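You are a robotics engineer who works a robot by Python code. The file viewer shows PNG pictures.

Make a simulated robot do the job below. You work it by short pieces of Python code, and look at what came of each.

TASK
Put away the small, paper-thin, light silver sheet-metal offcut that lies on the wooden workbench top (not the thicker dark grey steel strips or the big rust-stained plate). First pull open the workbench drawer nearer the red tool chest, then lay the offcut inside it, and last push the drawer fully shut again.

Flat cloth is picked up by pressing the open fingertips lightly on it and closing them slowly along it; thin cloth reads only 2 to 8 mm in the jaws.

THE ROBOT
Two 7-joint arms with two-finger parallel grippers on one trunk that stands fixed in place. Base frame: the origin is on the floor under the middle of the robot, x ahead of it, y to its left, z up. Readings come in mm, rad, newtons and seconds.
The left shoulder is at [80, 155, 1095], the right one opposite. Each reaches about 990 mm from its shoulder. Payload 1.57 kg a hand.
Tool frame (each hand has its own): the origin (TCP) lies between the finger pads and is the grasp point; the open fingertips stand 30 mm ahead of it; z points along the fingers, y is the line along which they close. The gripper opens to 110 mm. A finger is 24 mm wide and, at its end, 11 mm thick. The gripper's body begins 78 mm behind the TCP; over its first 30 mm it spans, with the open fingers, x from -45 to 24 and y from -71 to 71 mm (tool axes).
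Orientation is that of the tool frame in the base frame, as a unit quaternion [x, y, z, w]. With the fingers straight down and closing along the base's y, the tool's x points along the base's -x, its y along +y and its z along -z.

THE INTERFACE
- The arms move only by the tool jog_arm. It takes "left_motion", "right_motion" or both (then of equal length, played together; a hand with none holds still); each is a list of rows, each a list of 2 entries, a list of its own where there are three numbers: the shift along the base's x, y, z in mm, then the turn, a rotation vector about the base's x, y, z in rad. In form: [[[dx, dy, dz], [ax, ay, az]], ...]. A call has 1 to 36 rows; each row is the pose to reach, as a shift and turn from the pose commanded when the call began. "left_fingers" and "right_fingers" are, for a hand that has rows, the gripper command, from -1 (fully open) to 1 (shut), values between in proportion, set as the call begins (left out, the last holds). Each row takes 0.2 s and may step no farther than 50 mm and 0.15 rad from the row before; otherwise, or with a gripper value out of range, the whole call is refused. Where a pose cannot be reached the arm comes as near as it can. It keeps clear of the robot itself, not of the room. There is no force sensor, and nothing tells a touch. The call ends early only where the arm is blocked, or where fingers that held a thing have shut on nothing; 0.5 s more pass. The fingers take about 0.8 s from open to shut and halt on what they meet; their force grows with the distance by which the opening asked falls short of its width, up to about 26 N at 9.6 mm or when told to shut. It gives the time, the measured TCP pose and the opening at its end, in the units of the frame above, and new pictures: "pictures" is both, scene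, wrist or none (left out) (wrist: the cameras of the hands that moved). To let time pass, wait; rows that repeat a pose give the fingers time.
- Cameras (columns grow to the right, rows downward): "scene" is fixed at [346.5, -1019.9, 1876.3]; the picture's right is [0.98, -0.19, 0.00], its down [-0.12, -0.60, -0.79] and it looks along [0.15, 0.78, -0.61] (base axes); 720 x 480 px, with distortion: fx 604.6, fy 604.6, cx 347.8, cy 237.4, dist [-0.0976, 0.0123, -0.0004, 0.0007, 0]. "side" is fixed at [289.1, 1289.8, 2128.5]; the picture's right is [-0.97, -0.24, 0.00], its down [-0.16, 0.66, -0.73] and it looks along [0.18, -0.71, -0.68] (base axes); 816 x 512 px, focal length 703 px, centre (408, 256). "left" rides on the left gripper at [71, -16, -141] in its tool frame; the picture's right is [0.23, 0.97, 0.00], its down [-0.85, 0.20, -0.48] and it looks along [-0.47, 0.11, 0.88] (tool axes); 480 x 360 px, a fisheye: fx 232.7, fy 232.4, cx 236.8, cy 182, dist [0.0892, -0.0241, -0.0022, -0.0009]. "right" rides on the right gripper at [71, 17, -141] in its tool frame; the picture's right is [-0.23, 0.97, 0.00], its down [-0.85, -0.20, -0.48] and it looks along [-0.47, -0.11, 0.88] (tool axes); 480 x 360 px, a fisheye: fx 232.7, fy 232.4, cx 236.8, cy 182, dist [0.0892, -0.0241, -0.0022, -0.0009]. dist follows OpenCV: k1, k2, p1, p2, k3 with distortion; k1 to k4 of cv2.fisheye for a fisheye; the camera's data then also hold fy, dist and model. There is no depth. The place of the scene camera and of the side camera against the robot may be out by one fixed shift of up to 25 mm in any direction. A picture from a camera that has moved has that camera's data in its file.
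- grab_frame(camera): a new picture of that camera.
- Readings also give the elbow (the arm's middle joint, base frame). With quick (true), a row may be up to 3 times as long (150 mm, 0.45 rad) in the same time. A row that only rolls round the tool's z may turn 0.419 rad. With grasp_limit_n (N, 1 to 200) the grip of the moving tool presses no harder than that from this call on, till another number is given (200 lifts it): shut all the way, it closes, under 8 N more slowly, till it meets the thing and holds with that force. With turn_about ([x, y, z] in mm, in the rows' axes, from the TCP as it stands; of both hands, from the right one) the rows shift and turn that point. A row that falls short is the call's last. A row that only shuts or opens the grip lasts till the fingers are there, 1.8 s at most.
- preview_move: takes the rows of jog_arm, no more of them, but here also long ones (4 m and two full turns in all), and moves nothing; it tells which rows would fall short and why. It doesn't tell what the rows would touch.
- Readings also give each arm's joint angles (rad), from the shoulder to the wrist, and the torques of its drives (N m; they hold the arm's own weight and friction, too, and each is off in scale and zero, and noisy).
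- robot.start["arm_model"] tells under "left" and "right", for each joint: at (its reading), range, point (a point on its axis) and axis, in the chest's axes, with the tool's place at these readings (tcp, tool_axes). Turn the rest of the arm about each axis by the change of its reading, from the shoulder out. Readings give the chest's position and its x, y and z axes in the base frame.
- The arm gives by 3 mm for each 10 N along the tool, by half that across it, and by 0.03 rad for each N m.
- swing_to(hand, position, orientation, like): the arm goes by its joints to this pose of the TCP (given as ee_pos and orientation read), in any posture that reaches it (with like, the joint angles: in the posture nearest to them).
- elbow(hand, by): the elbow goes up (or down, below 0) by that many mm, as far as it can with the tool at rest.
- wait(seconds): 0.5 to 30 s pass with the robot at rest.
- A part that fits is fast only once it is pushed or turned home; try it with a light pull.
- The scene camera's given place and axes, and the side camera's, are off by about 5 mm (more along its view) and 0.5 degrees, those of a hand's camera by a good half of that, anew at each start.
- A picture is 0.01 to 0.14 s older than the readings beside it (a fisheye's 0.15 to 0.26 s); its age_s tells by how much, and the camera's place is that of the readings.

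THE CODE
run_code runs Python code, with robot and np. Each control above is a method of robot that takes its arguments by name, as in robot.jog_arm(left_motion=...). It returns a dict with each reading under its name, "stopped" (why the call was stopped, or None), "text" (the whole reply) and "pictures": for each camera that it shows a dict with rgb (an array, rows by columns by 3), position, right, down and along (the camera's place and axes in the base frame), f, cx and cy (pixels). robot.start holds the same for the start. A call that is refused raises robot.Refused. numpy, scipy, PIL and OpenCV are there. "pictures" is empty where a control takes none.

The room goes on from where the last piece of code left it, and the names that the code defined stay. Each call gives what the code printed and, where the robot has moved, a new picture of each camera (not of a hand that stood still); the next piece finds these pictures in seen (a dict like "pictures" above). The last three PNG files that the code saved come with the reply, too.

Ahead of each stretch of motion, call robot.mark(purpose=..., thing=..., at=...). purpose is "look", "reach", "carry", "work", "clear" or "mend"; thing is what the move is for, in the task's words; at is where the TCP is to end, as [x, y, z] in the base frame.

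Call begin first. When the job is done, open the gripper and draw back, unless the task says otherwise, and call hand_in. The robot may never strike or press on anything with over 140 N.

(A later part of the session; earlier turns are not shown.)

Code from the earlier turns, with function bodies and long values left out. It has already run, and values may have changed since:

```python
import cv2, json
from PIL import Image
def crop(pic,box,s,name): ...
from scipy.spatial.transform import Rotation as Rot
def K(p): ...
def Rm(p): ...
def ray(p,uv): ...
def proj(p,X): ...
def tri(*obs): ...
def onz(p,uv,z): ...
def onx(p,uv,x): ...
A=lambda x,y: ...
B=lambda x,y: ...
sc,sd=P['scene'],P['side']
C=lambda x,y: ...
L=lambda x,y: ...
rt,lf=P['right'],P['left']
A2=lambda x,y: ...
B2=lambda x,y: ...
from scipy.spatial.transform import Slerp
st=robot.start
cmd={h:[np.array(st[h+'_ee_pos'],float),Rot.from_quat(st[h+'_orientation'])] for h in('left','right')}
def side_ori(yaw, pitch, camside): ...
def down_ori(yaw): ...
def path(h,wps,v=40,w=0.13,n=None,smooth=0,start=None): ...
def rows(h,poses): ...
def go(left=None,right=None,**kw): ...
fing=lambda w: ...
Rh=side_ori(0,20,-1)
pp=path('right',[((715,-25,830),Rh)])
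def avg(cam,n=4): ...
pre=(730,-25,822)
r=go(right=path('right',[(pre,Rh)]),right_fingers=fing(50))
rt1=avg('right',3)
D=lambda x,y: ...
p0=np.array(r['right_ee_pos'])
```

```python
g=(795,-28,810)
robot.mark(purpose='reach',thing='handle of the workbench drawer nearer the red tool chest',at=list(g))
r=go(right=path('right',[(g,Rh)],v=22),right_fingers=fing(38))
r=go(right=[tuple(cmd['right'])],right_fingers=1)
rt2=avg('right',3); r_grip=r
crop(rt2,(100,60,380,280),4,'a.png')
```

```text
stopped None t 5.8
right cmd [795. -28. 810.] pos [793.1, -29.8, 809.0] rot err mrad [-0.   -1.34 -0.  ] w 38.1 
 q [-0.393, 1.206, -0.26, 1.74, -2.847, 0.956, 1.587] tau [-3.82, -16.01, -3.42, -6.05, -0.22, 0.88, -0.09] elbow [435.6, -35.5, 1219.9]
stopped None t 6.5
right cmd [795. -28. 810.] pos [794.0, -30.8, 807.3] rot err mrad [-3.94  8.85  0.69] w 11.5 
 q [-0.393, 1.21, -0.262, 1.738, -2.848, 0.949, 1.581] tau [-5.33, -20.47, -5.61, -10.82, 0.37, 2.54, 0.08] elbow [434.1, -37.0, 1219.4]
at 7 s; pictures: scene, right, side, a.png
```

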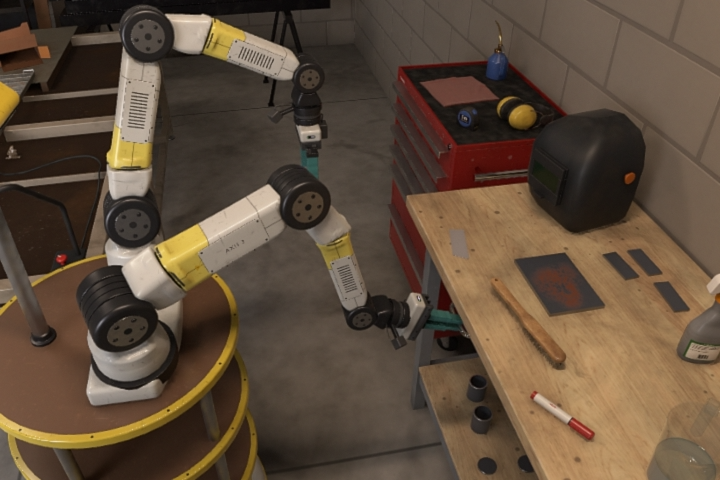

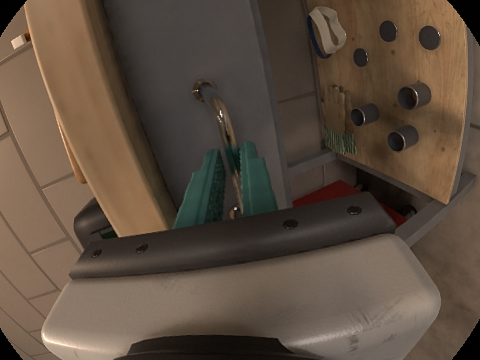

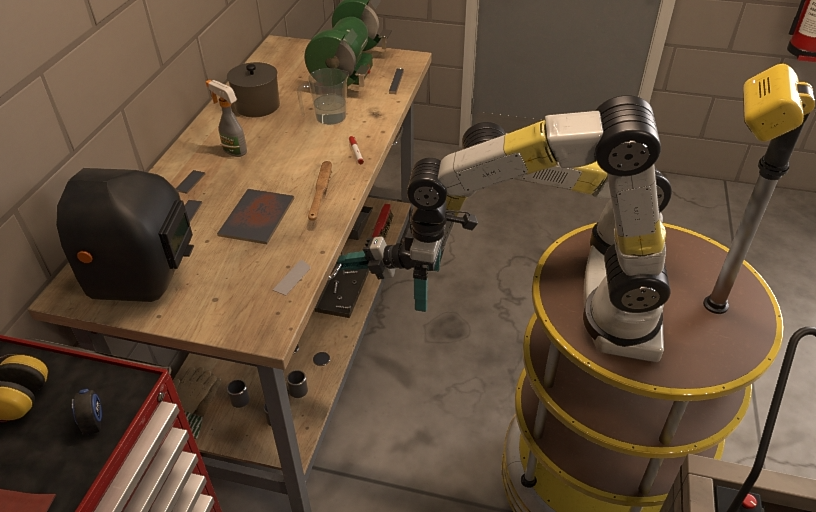

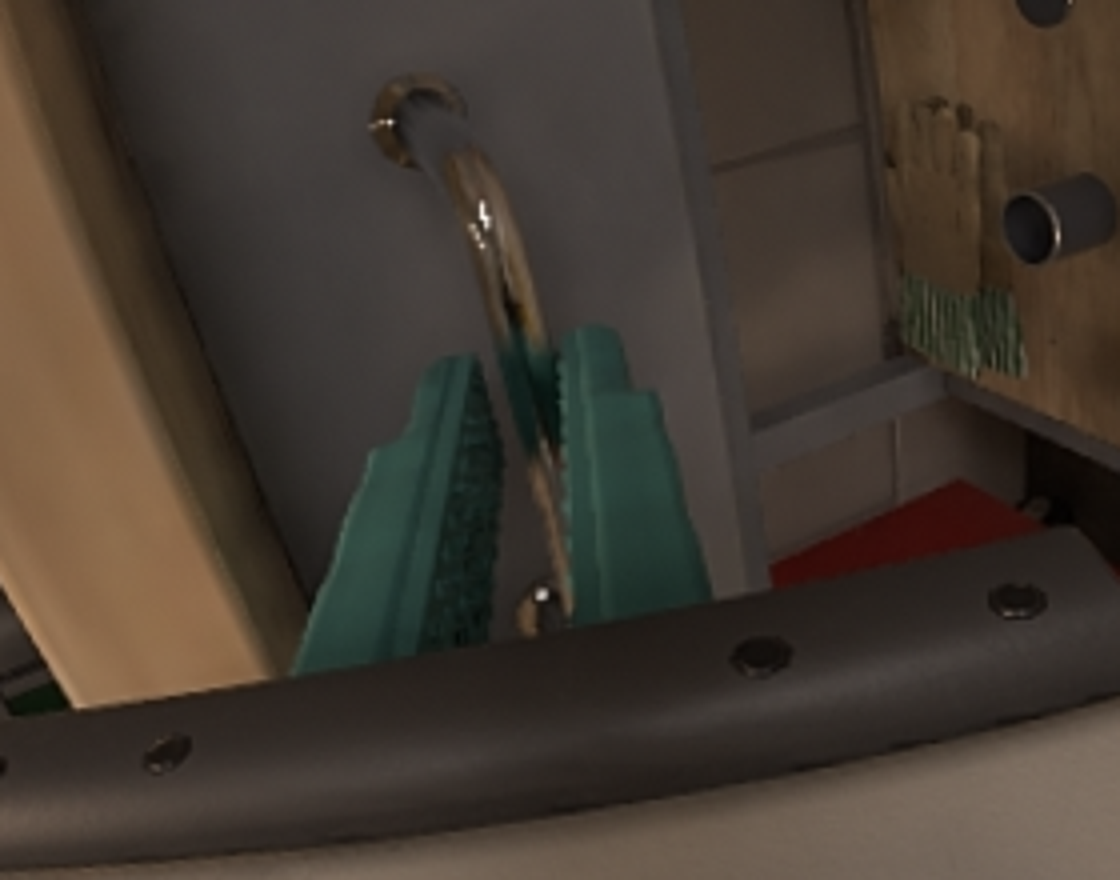

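```python
E=lambda x,y:(100+x/4-.5,60+y/4-.5)
print(robot.grab_frame(camera='right')['text'])
print(tri((rt1,D(505,209)),(rt2,E(418,121))),tri((rt1,D(572,457)),(rt2,E(545,615))))
for z in (805,803,801,799): print(z,[onz(rt2,E(*u),z) for u in [(488,215),(520,320),(540,400),(560,500)]],[onz(rt1,D(*u),z) for u in [(560,335),(575,390)]])
pp=path('right',[((793,-29,806),None)],n=1)
pp+=path('right',[((575,-29,806),None)],v=22,start=pp[-1])
print(len(pp),robot.preview_move(right_motion=rows('right',pp))['text'])
```

```text
taken
(array([763.73, -92.43, 818.95]), [2.0, 2.0]) (array([837.06,  29.25, 806.17]), [1.9, 1.9])
805 [array([790.67, -75.04, 805.  ]), array([787.6 , -58.66, 805.  ]), array([787.77, -44.91, 805.  ]), array([791.3, -24.6, 805. ])] [array([807.27, -38.24, 805.  ]), array([806.79, -14.68, 805.  ])]
803 [array([798.58, -73.52, 803.  ]), array([795.33, -56.19, 803.  ]), array([795.51, -41.65, 803.  ]), array([799.24, -20.15, 803.  ])] [array([816.13, -35.74, 803.  ]), array([815.63, -11.21, 803.  ])]
801 [array([806.48, -72.01, 801.  ]), array([803.05, -53.72, 801.  ]), array([803.25, -38.38, 801.  ]), array([807.18, -15.7 , 801.  ])] [array([824.99, -33.24, 801.  ]), array([824.47,  -7.74, 801.  ])]
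799 [array([814.39, -70.49, 799.  ]), array([810.78, -51.26, 799.  ]), array([810.98, -35.11, 799.  ]), array([815.13, -11.26, 799.  ])] [array([833.85, -30.74, 799.  ]), array([833.3 ,  -4.27, 799.  ])]
12 every row is in reach
at 7 s; pictures: scene, side
```

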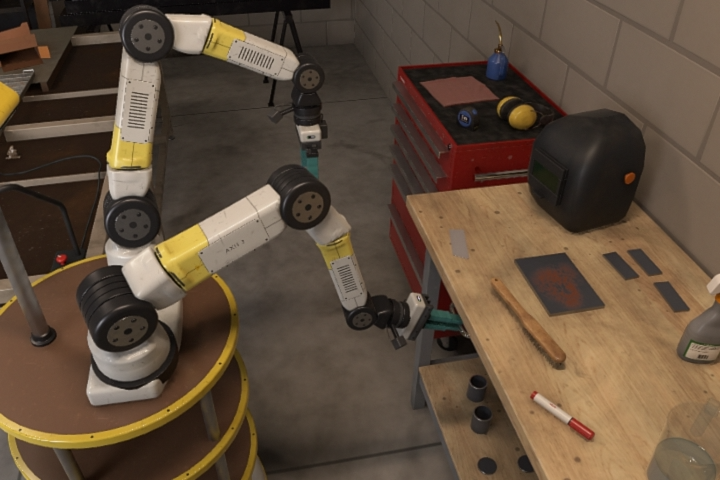

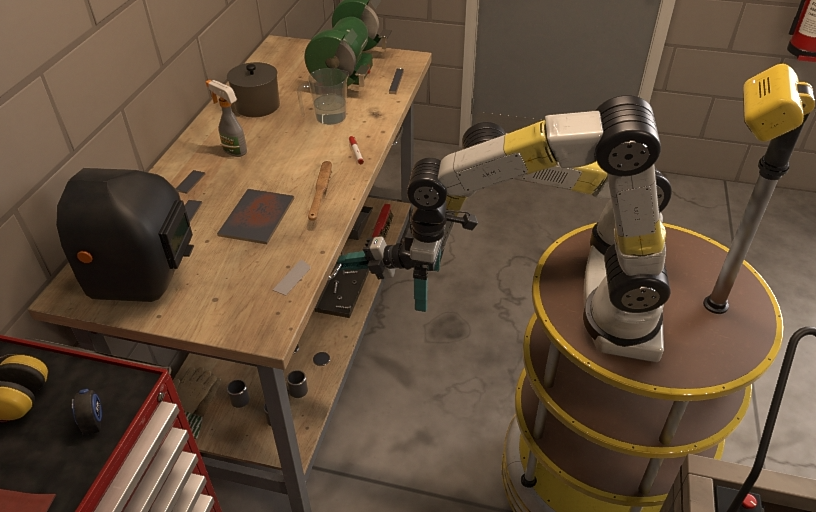

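```python
g_=robot.grab_frame(camera='right'); print([k for k in g_])
rt2=avg('right',3); print(rt2['position'],rt2['along'])
crop(rt2,(180,110,300,220),8,'a.png')
```

```text
['stopped', 'text', 'taken', 'pictures']
[ 654.7 -101.1  839.4] [ 0.86  0.47 -0.21]
at 7 s; pictures: a.png
```

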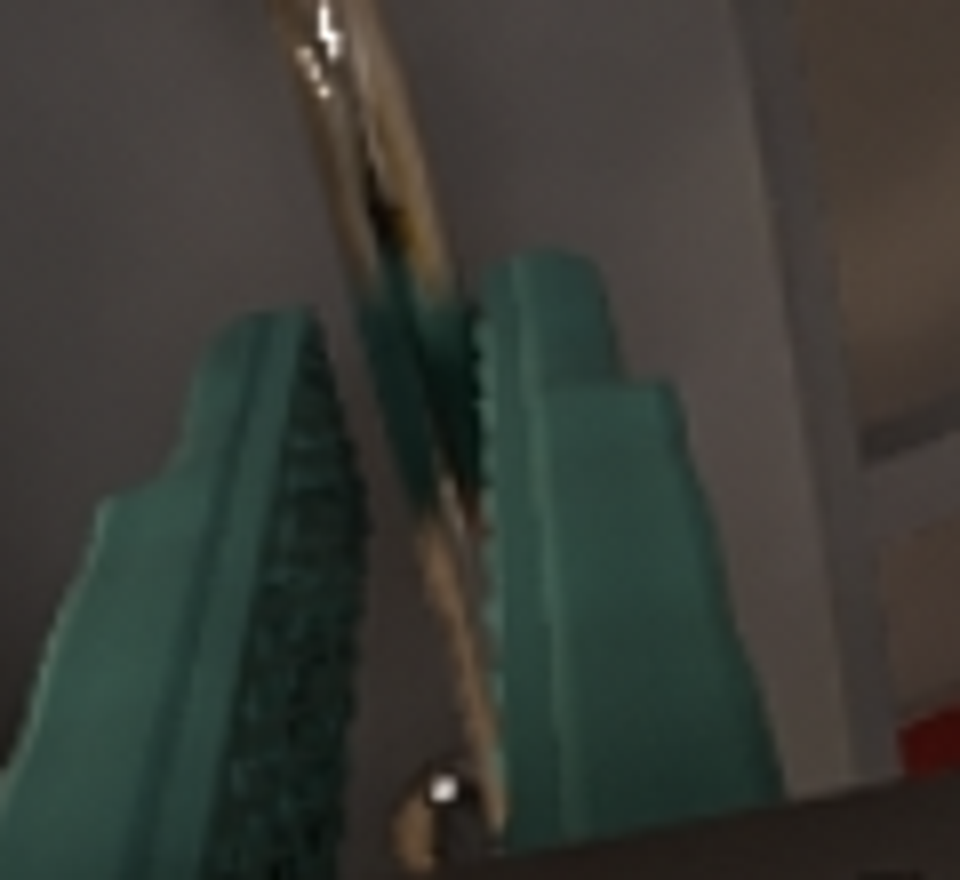

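```python
robot.mark(purpose='work',thing='workbench drawer nearer the red tool chest (pull open)',at=[575,-29,804.5])
pp=path('right',[((795,-29,804.5),None)],n=1)
pp+=path('right',[((793,-29,804.5),None)],n=1,start=pp[-1])
pp+=path('right',[((575,-29,804.5),None)],v=20,start=pp[-1])
r=go(right=pp)
sc1,sd1=avg('scene'),avg('side')
crop(sc1,(300,180,540,440),4,'a.png')
crop(sd1,(240,160,480,400),4,'b.png')
```

```text
stopped None t 9.6
right cmd [575.  -29.  804.5] pos [576.6, -30.4, 806.2] rot err mrad [-7.88 -5.28  1.39] w 11.5 
 q [-0.532, 1.199, -0.183, 2.353, -2.723, 1.52, 1.733] tau [-2.38, -11.87, -2.17, 2.02, 0.23, 0.48, 0.15] elbow [409.7, 13.8, 1230.3]
at 10 s; pictures: scene, right, side, a.png, b.png
```

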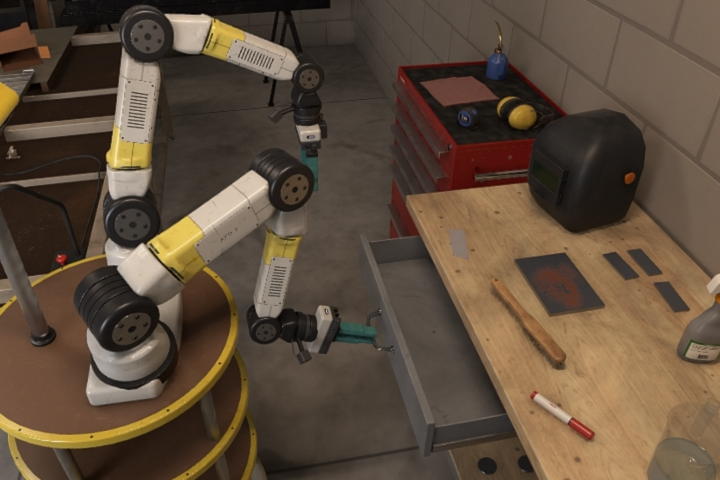

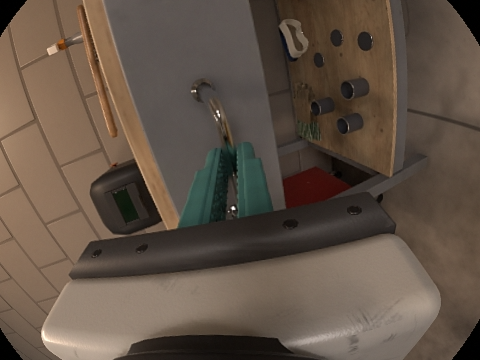

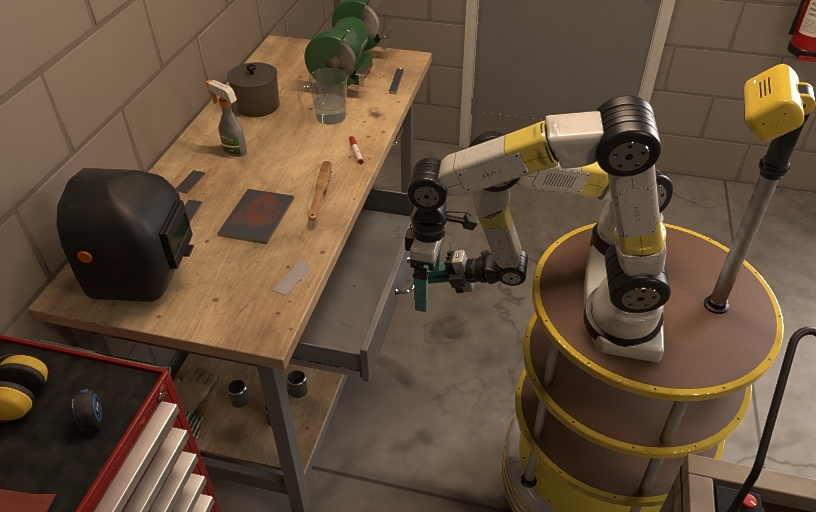

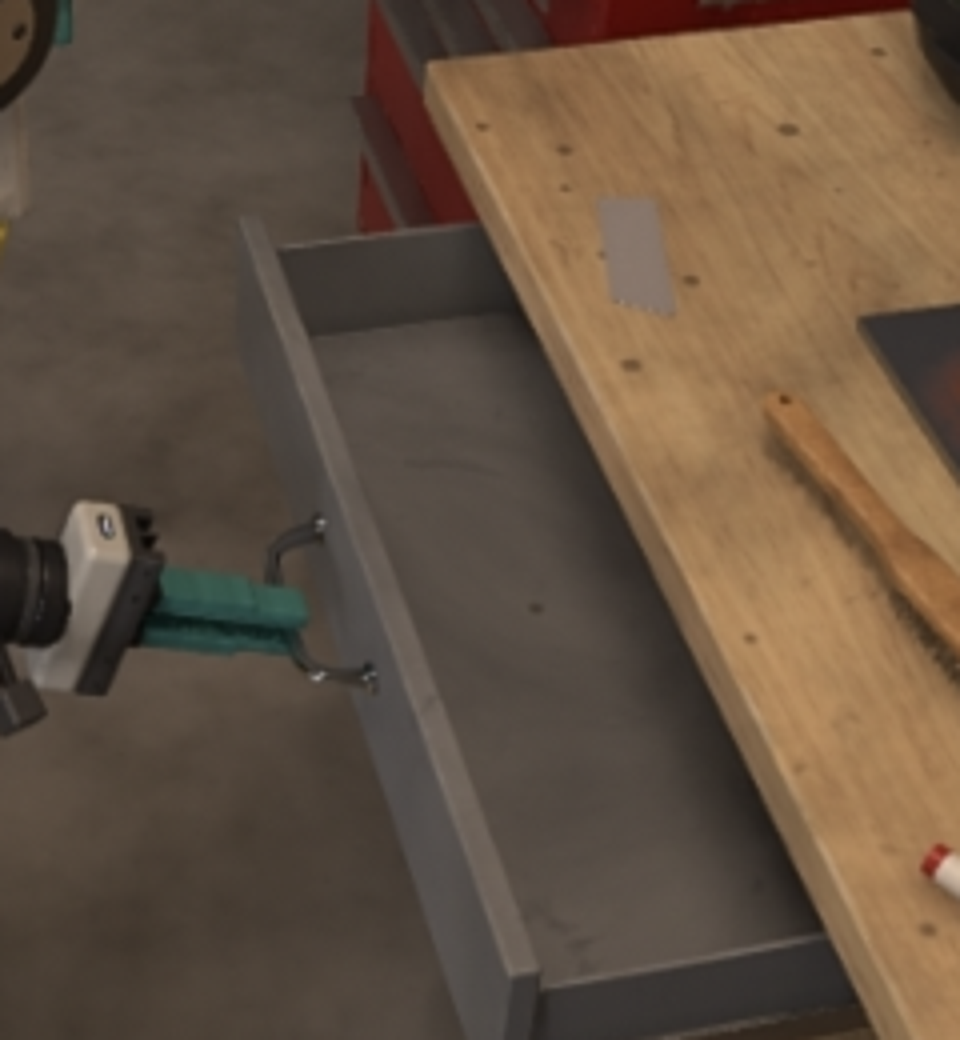

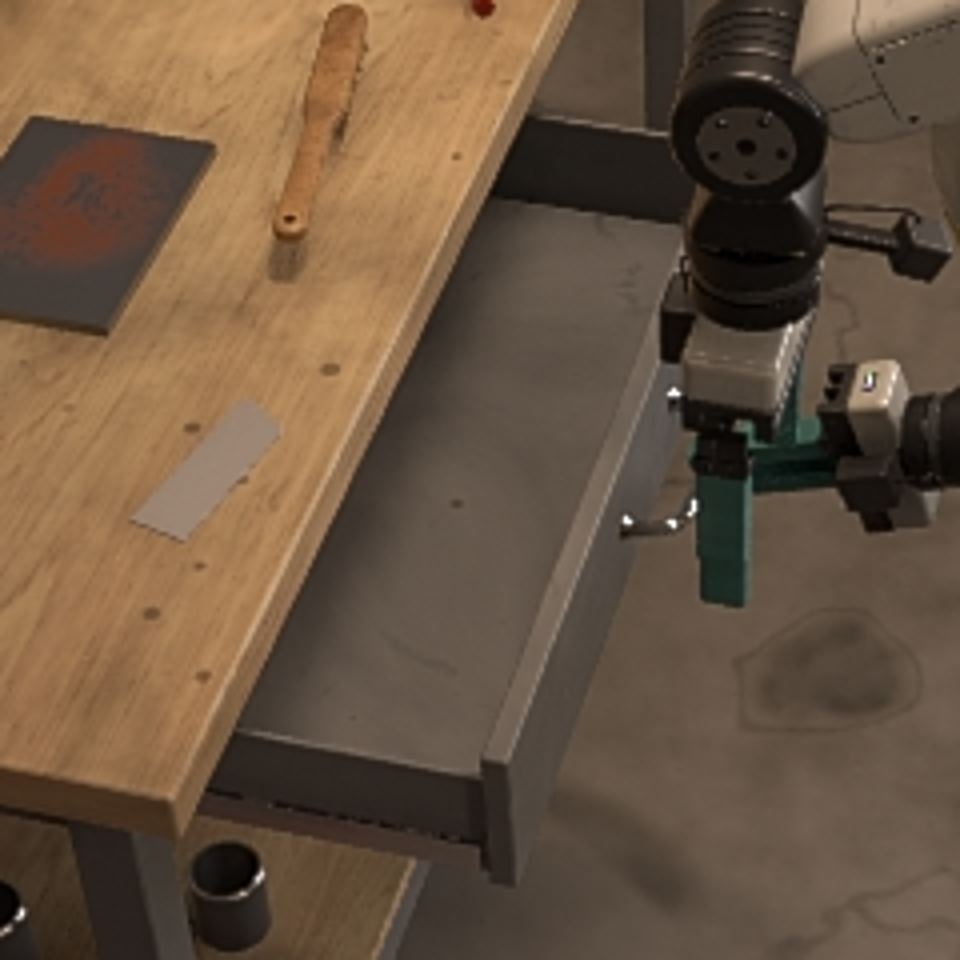

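```python
A3=lambda x,y:(300+x/4-.5,180+y/4-.5)
B3=lambda x,y:(240+x/4-.5,160+y/4-.5)
for k,(a,b) in {'spot':((536,608),(457,504)),'front out':((241,218),(506,765)),'front in':((259,217),(483,760)),'side top':((277,249),(481,779)),'scratch':((578,945),(628,272))}.items():
    print(k,*tri((sc1,A3(*a)),(sd1,B3(*b))))
def top(p,z=900,xr=(740,940),yr=(40,280),s=4,grid=True):
    ys=yr[1]-(np.arange(int((yr[1]-yr[0])*s))+.5)/s; xs=xr[1]-(np.arange(int((xr[1]-xr[0])*s))+.5)/s
    Y,X=np.meshgrid(ys,xs); uv=proj(p,np.c_[X.ravel(),Y.ravel(),np.full(X.size,z)]).astype(np.float32).reshape(*X.shape,2)
    im=cv2.remap(p['rgb'],uv[...,0],uv[...,1],cv2.INTER_CUBIC).copy()
    if grid:
        for x in range(int(np.ceil(xr[0]/20)*20),xr[1]+1,20):
            v=int((xr[1]-x)*s); cv2.putText(im,str(x),(0,v+4),0,.45,(0,255,255),1)
            for y in range(int(np.ceil(yr[0]/20)*20),yr[1]+1,20):
                u=int((yr[1]-y)*s); cv2.drawMarker(im,(u,v),(0,255,255),0,7,1); cv2.putText(im,str(y),(u-12,12),0,.45,(0,255,255),1)
    return im
Image.fromarray(top(sc1,902.5)).save('a.png'); Image.fromarray(top(sd1,902.5)).save('b.png')
rt3=avg('right',3); crop(rt3,(180,110,300,220),8,'c.png')
```

```text
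spot [768.89  -6.6  747.92] [2.2, 2.2]
front out [639.5  293.77 857.17] [1.7, 1.7]
front in [652.94 293.23 856.75] [1.0, 1.0]
side top [661.17 286.27 830.93] [4.7, 4.7]
scratch [ 712.86 -264.72  755.87] [0.9, 0.9]
at 10 s; pictures: a.png, b.png, c.png
```

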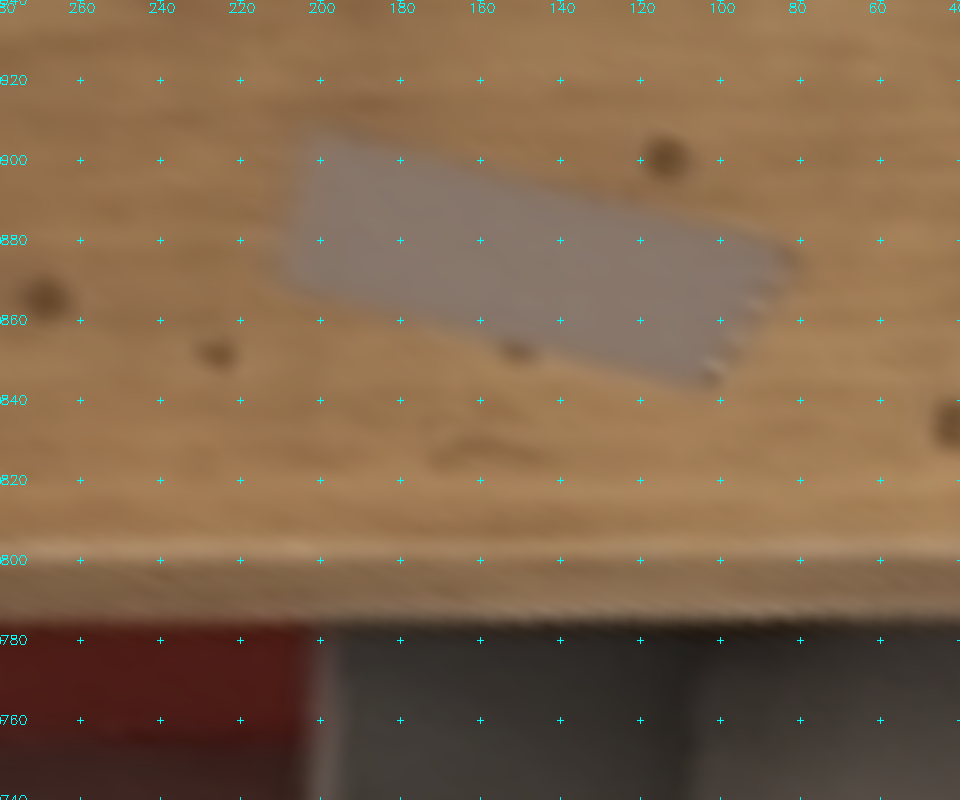

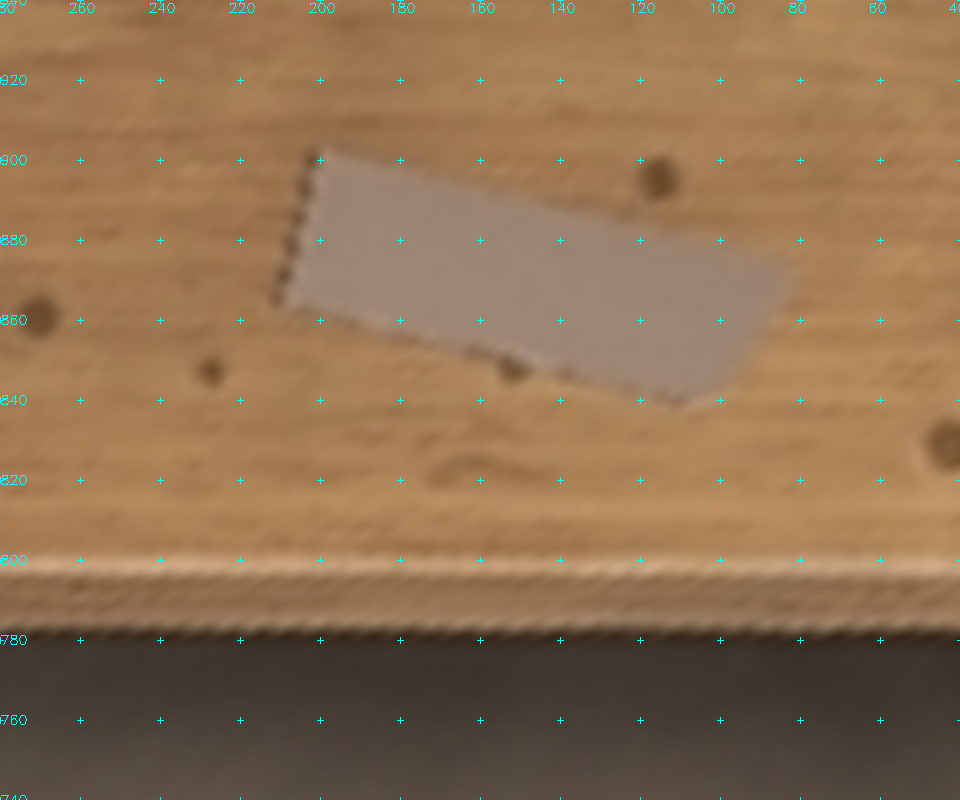

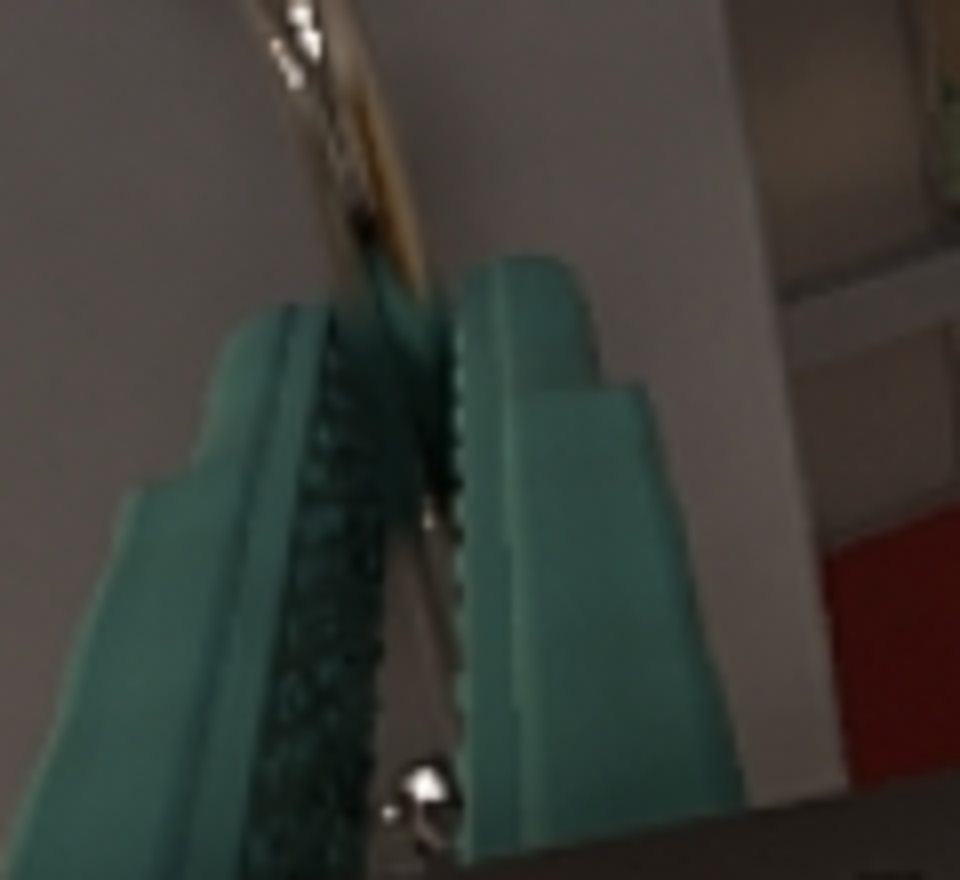

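```python
import itertools
def boxes(w):
    return {'tipA':((-12,12),(w/2,w/2+11),(0,30)),'tipB':((-12,12),(-w/2-11,-w/2),(0,30)),
    'fA':((-13,13),(w/2,w/2+18),(-78,0)),'fB':((-13,13),(-w/2-18,-w/2),(-78,0)),
    'body':((-26,26),(-64,64),(-135,-78)),'blk':((-47,-24),(-25,25),(-135,-88)),'fl':((-42,42),(-42,42),(-200,-135)),
    'wr':((-52,52),(-52,52),(-290,-200)),'cam':((58,100),(-38,2),(-172,-132))}
def draw(p,pos,R,w,box,s):
    im=cv2.resize(p['rgb'][box[1]:box[3],box[0]:box[2]],None,fx=s,fy=s,interpolation=cv2.INTER_CUBIC)
    for k,b in boxes(w).items():
        c=np.array(list(itertools.product(*b)),float); uv=((proj(p,pos+R.apply(c))+.5-box[:2])*s).round().astype(int)
        for i in range(8):
            for j in (1,2,4):
                if not i&j: cv2.line(im,tuple(map(int,uv[i])),tuple(map(int,uv[i|j])),(255,255,0),1)
    return im
Image.fromarray(draw(sd1,*cmd['left'],110,(385,140,495,325),5)).save('a.png')
def pts(w,sheet=False):
    bs=boxes(w)
    return {k:np.array(list(itertools.product(*[np.linspace(*a,7) for a in b]))) for k,b in bs.items()}
def sdf(X,lo,hi):
    q=np.maximum(np.array(lo)-X,X-np.array(hi)); return np.linalg.norm(np.maximum(q,0),axis=1)+np.minimum(q.max(1),0)
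OB={'bench':((800,-1100,860),(1400,395,900)),'front':((637,-340,740),(657,296,857)),'side':((655,272,740),(900,290,831))}
def clear(pos,R,w,extra=None):
    d=pts(w)
    if extra is not None: d['sheet']=extra
    return min((round(float(sdf(pos+R.apply(v),*o).min()),1),k,n) for k,v in d.items() for n,o in OB.items())
for cs in (1,-1):
    sh=np.array(list(itertools.product(cs*np.linspace(-26,100,7),[0],[6,44])))
    for yaw in (-30,-45,-60,-75,-90):
        print(cs,yaw,[(pt,max((clear(np.array([x,40,746+44*np.sin(np.radians(pt))+3]),side_ori(yaw,pt,cs),14,sh),x) for x in range(680,800,4))) for pt in (40,50,60)])
```

```text
1 -30 [(40, ((-6.7, 'fl', 'front'), 792)), (50, ((-0.0, 'body', 'bench'), 788)), (60, ((0.8, 'body', 'bench'), 772))]
1 -45 [(40, ((-1.2, 'body', 'bench'), 796)), (50, ((4.6, 'body', 'front'), 776)), (60, ((6.0, 'body', 'bench'), 764))]
1 -60 [(40, ((-3.7, 'cam', 'bench'), 768)), (50, ((2.1, 'fl', 'front'), 752)), (60, ((3.8, 'body', 'front'), 740))]
1 -75 [(40, ((-4.2, 'fl', 'front'), 732)), (50, ((-1.9, 'blk', 'front'), 724)), (60, ((0.6, 'blk', 'front'), 720))]
1 -90 [(40, ((-4.0, 'cam', 'bench'), 704)), (50, ((-4.0, 'cam', 'bench'), 704)), (60, ((-4.0, 'cam', 'bench'), 704))]
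-1 -30 [(40, ((-6.7, 'fl', 'front'), 792)), (50, ((-0.0, 'body', 'bench'), 788)), (60, ((0.8, 'body', 'bench'), 772))]
-1 -45 [(40, ((-1.2, 'body', 'bench'), 796)), (50, ((4.6, 'body', 'front'), 776)), (60, ((6.0, 'body', 'bench'), 764))]
-1 -60 [(40, ((3.6, 'cam', 'front'), 780)), (50, ((11.4, 'fl', 'front'), 764)), (60, ((15.0, 'body', 'front'), 752))]
-1 -75 [(40, ((3.6, 'cam', 'front'), 764)), (50, ((16.3, 'blk', 'bench'), 748)), (60, ((24.3, 'body', 'front'), 736))]
-1 -90 [(40, ((3.6, 'cam', 'front'), 744)), (50, ((24.1, 'wr', 'bench'), 724)), (60, ((33.0, 'blk', 'bench'), 720))]
at 10 s; pictures: a.png
```

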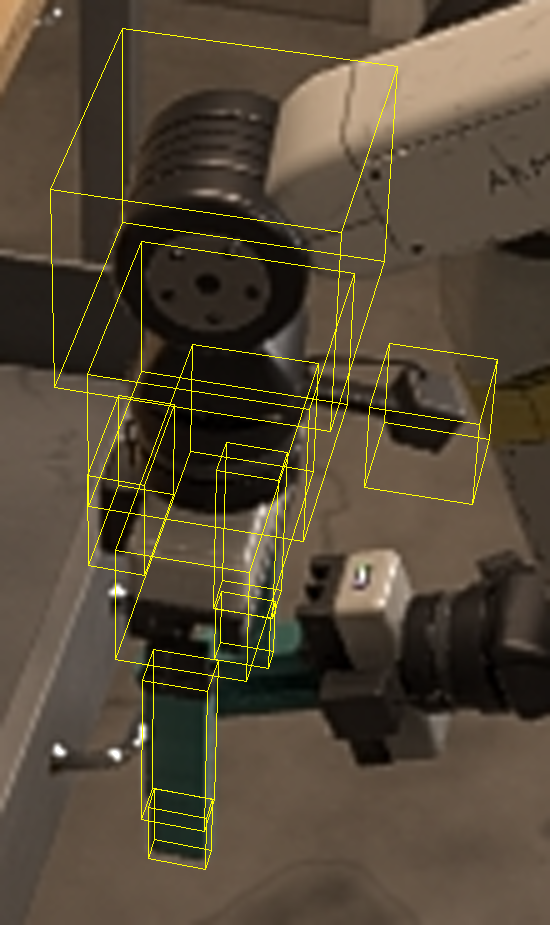

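```python
def flat_ori(yaw,pitch):
    y,p=np.radians([yaw,pitch]); z=np.array([np.cos(y)*np.cos(p),np.sin(y)*np.cos(p),-np.sin(p)])
    yy=np.array([-np.sin(y),np.cos(y),0]); return Rot.from_matrix(np.c_[np.cross(yy,z),yy,z])
def un(a):
    a=np.radians(a); return np.array([np.sin(a),np.cos(a),0]),np.array([np.cos(a),-np.sin(a),0])
def press_pose(c,a,z,pitch=60,uo=14):
    u,n=un(a); R=flat_ori(-a,pitch); return np.array([c[0],c[1],z])+uo*u-R.apply([12,0,30]),R
c0=np.array([871.4,147]); a0=14.5
def arc(a,a1=60,x1=814):
    Rr=(c0[0]-x1)/(np.cos(np.radians(a0))-np.cos(np.radians(a1)))
    return c0+Rr*np.array([np.cos(np.radians(a))-np.cos(np.radians(a0)),-(np.sin(np.radians(a))-np.sin(np.radians(a0)))])
for pitch in (70,65,60,55):
    seq=[press_pose(c0,a0,935,pitch),press_pose(c0,a0,898,pitch)]+[press_pose(arc(a),a,898,pitch) for a in (30,45,60)]+[press_pose(arc(60),60,930,pitch)]
    print(pitch,[round(np.linalg.norm(p+R.apply([0,0,-243])-[80,155,1095])) for p,R in seq])
    u,n=un(60); Rg=side_ori(-60,20,-1); tip=np.r_[arc(60),905]-40*u+5*n; G=tip-Rg.apply([0,0,30])
    seq+=[(G-Rg.apply([0,0,45]),Rg),(G,Rg),(G+[-20,0,25],Rg),(np.array([695,60,900.]),side_ori(-70,45,-1)),(np.array([728,40,785.]),side_ori(-85,52,-1))]
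    print(robot.preview_move(left_motion=rows('left',seq))['text'])
print(G,clear(G,Rg,30),arc(60))
am=st['arm_model']['left']; pt=np.array(am['point']); print(np.linalg.norm(pt[3]-pt[1]),np.linalg.norm(pt[5]-pt[3]))
```

```text
70 [723, 719, 718, 714, 708, 712]
every row is in reach
65 [701, 697, 698, 698, 696, 700]
every row is in reach
60 [679, 675, 679, 683, 685, 688]
every row is in reach
55 [658, 655, 661, 668, 675, 678]
every row is in reach
[767.76  71.6  915.26] (10.3, 'tipA', 'bench') [814.    71.52]
394.0554910161766 349.901986276157
at 10 s; pictures: scene, side
```

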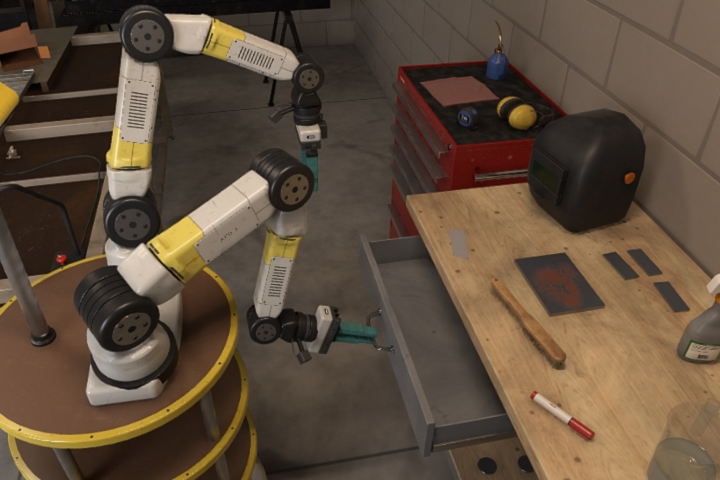

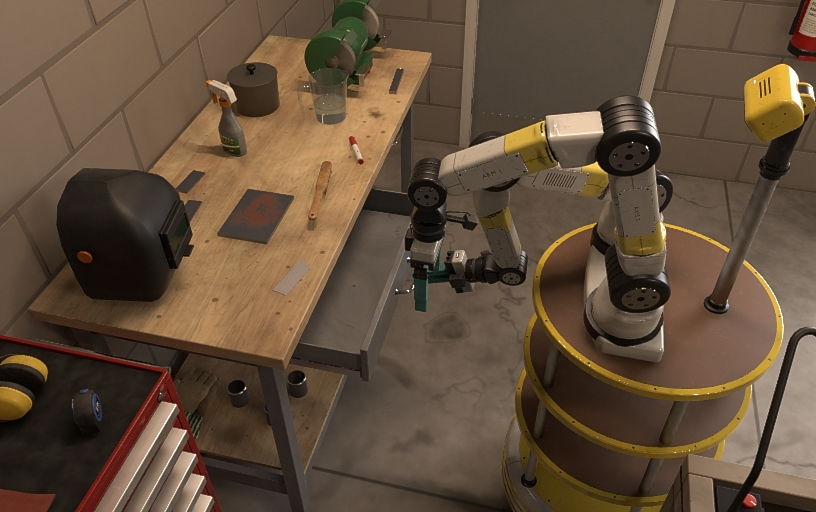

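```python
PIT=65
hp,hR=press_pose(c0,a0,918,PIT)
robot.mark(purpose='reach',thing='light silver sheet-metal offcut',at=hp.tolist())
pp=path('left',[(hp+[-25,4,35],hR),(hp,hR)],v=42,smooth=2)
r=go(left=pp,left_fingers=fing(52)); r_h=r
lf1=avg('left',3); sc2,sd2=avg('scene'),avg('side')
Image.fromarray(top(lf1,900)).save('a.png')
pl=np.array(r['left_ee_pos']);Rl=Rot.from_quat(r['left_orientation'])
def marks(p,X,box,s):
    im=cv2.resize(p['rgb'][box[1]:box[3],box[0]:box[2]],None,fx=s,fy=s,interpolation=cv2.INTER_CUBIC)
    for q in ((proj(p,X)+.5-box[:2])*s).round().astype(int): cv2.circle(im,tuple(map(int,q)),2,(255,0,0),-1)
    return im
tips=lambda pos,R,w:pos+R.apply([[x,s*y,30] for x in(-12,12) for y in (w/2,w/2+11) for s in(-1,1)])
Image.fromarray(marks(sc2,tips(pl,Rl,52),(425,195,495,270),12)).save('b.png')
Image.fromarray(marks(sd2,tips(pl,Rl,52),(260,230,330,305),12)).save('c.png')
```

```text
stopped None t 13.1
left cmd [873.16 161.01 950.26] pos [873.2, 161.6, 951.1] rot err mrad [-4.96 -0.16 -2.79] w 51.8 
 q [0.079, 1.016, 0.115, 0.937, -0.169, 0.771, -0.23] tau [-4.85, -25.47, 3.47, -8.65, 0.13, -0.54, 0.22] elbow [432.2, 206.8, 1265.6]
at 13 s; pictures: scene, left, side, a.png, b.png, c.png
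```

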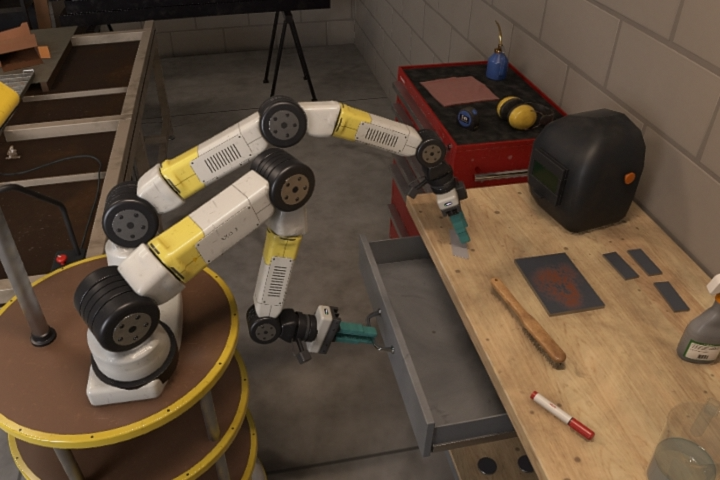

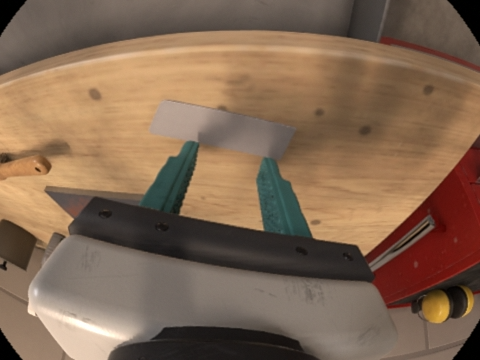

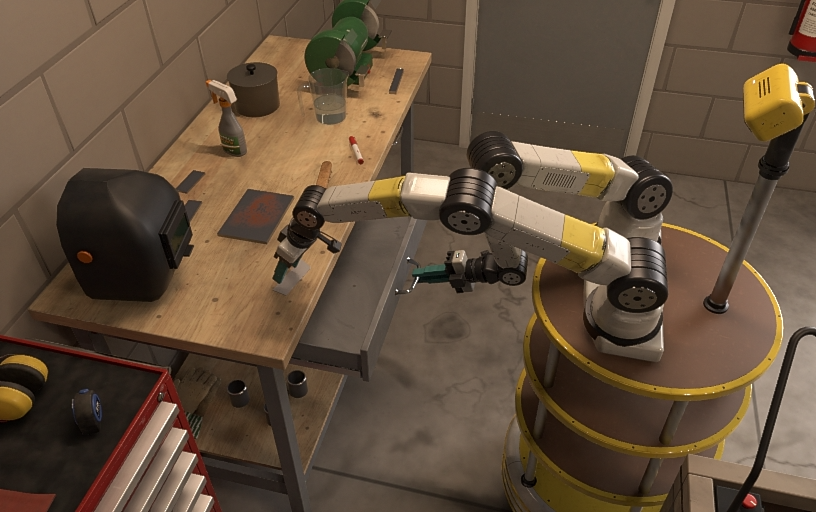

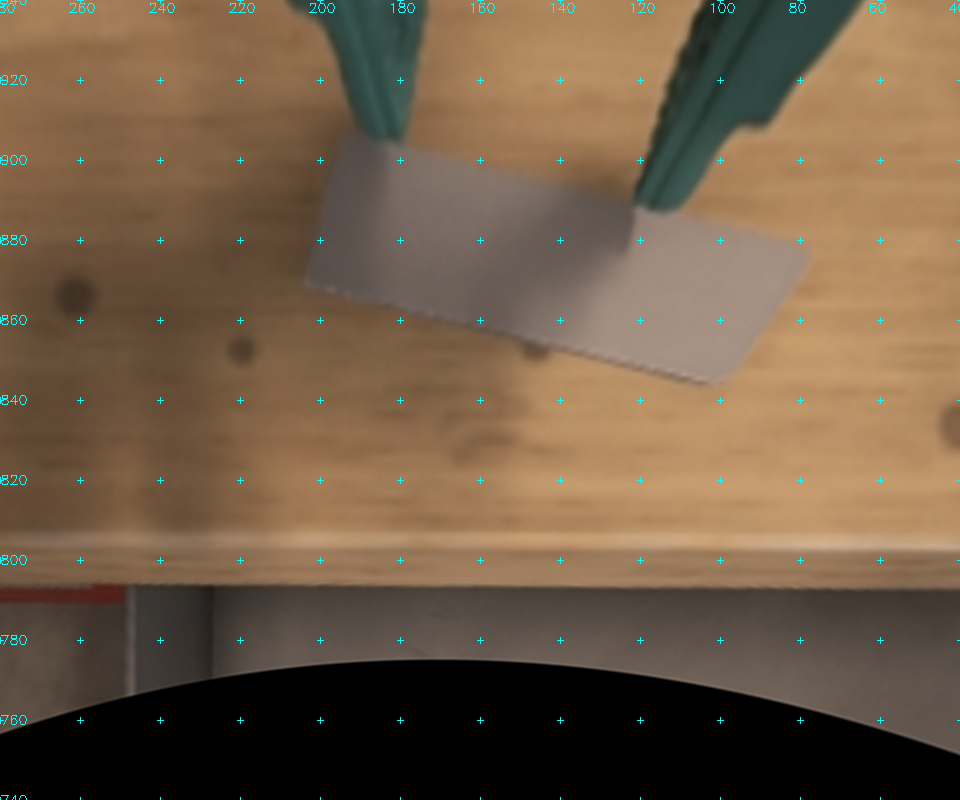

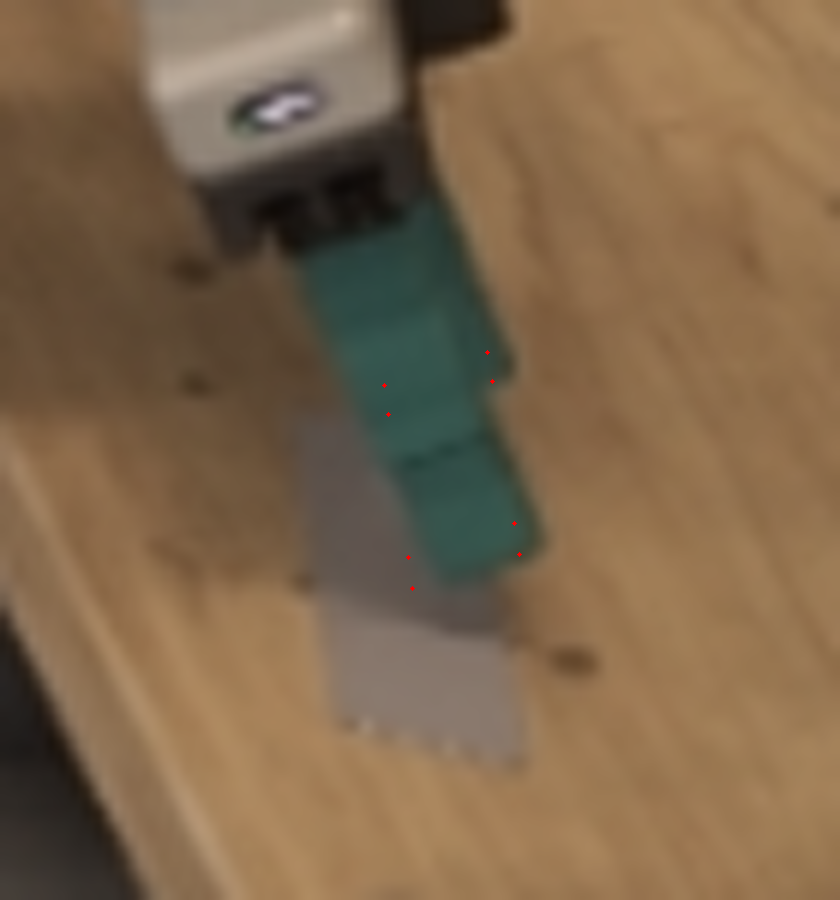

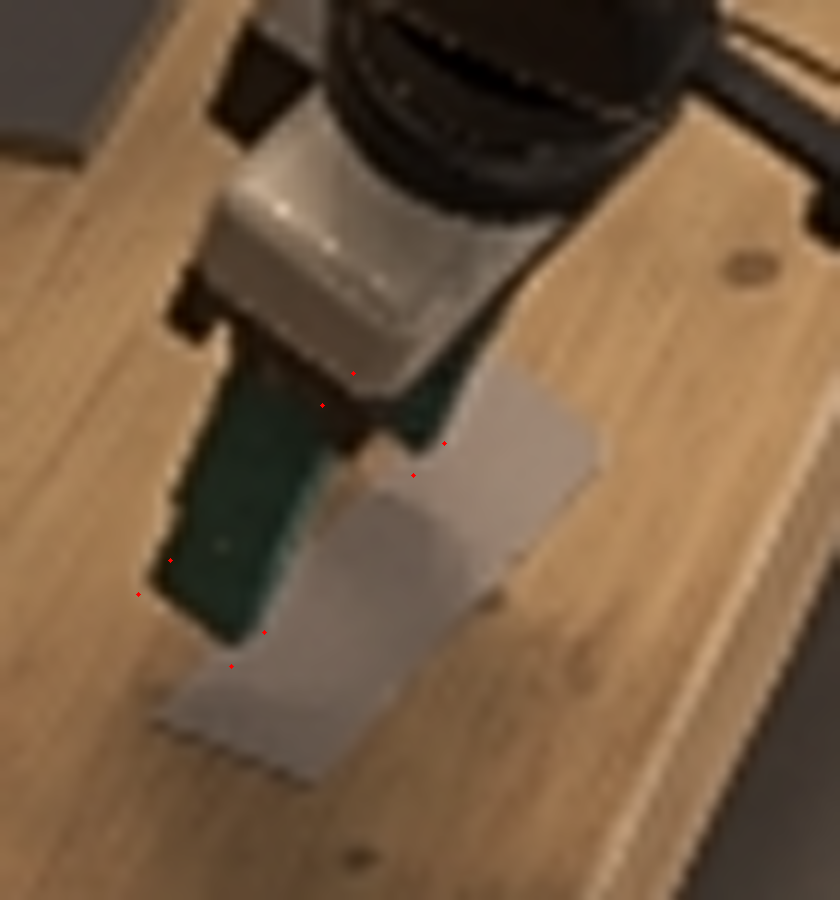

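```python
print(lf1['position'])
T=tips(pl,Rl,52); print(T)
Image.fromarray(marks(lf1,T,(140,85,320,225),6)).save('a.png')
Image.fromarray(marks(lf,tips(np.array(st['left_ee_pos']),Rot.from_quat(st['left_orientation']),110.3),(120,110,340,230),5)).save('b.png')
```

```text
[ 750.2  177.4 1046.6]
[[889.41 130.38 929.14]
 [902.57 180.68 928.89]
 [886.63 119.73 929.19]
 [905.35 191.32 928.84]
 [868.37 135.83 918.97]
 [881.53 186.14 918.72]
 [865.58 125.19 919.02]
 [884.31 196.78 918.67]]
at 13 s; pictures: a.png, b.png
```

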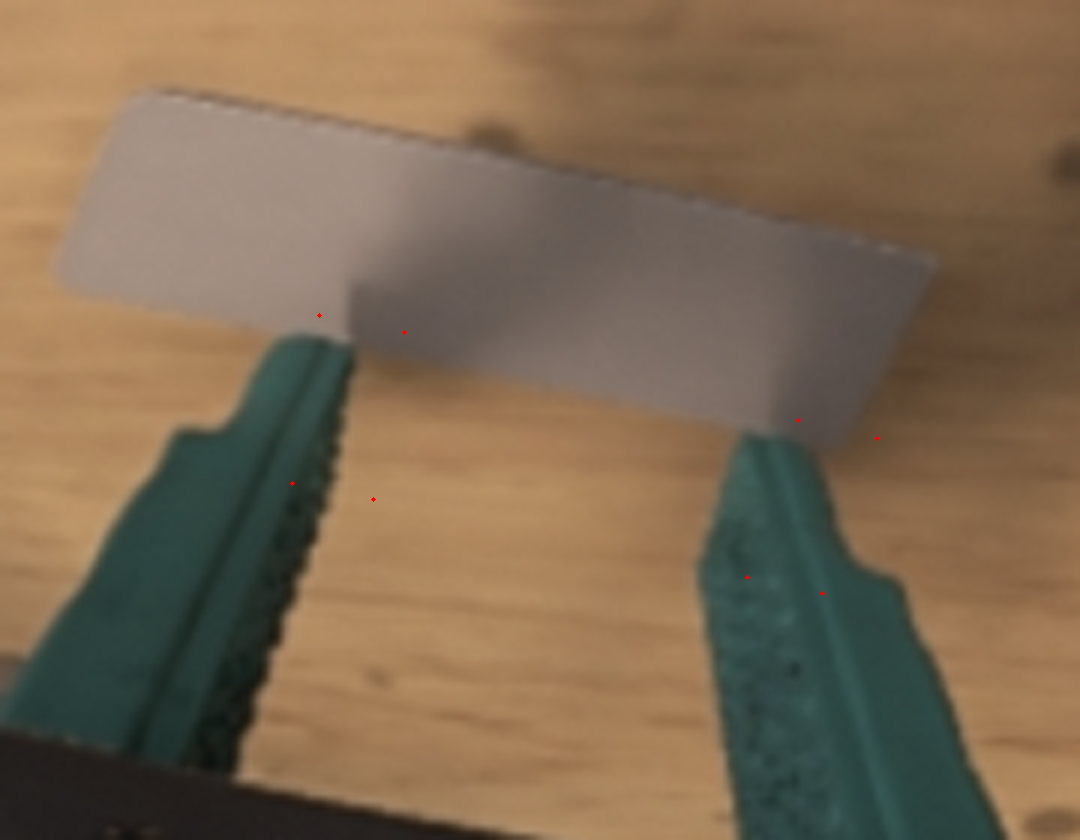

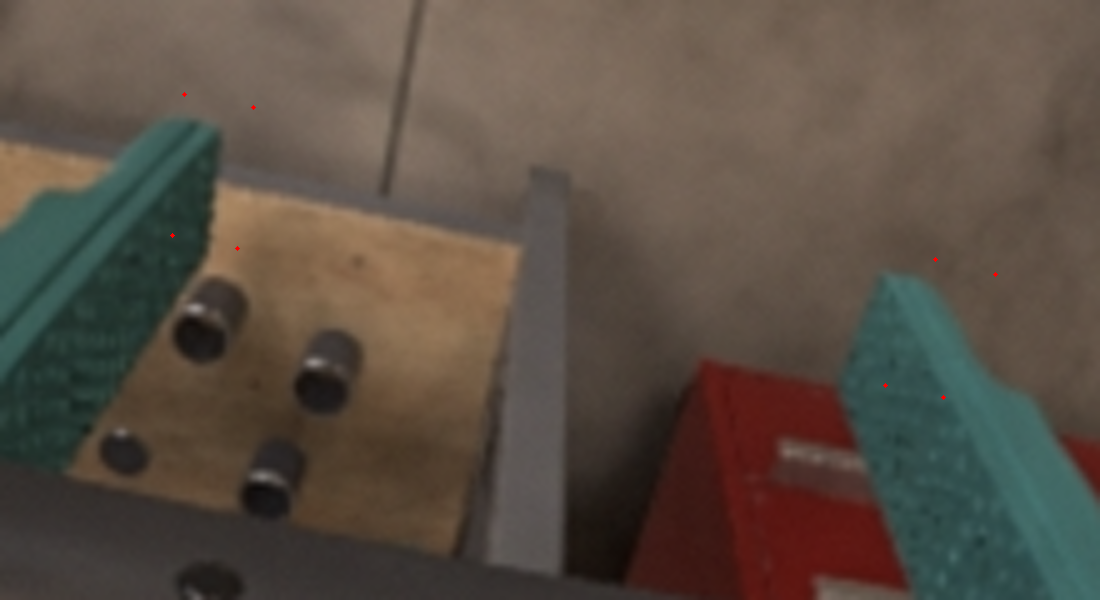

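```python
c0=np.array([872,148.3])
p1,R1=press_pose(c0,a0,896.5,PIT)
robot.mark(purpose='reach',thing='light silver sheet-metal offcut',at=p1.tolist())
pp=[press_pose(c0,a0,z,PIT) for z in (910,903,899,896.5)]
r=go(left=pp); r_p=r
lf2=avg('left',3)
pl=np.array(r['left_ee_pos']);Rl=Rot.from_quat(r['left_orientation']); print(tips(pl,Rl,52)[4:])
crop(lf2,(140,85,320,225),6,'a.png')
```

```text
stopped None t 14.1
left cmd [873.76 162.31 928.76] pos [872.0, 162.1, 934.7] rot err mrad [-5.45 -4.03 -2.68] w 52.2 
 q [0.082, 1.031, 0.113, 0.953, -0.171, 0.737, -0.234] tau [-3.24, -17.85, 2.36, -5.17, 0.0, -0.28, 0.15] elbow [436.2, 207.9, 1257.8]
[[867.3  136.31 902.56]
 [880.45 186.62 902.34]
 [864.51 125.67 902.61]
 [883.23 197.26 902.29]]
at 14 s; pictures: scene, left, side, a.png
```

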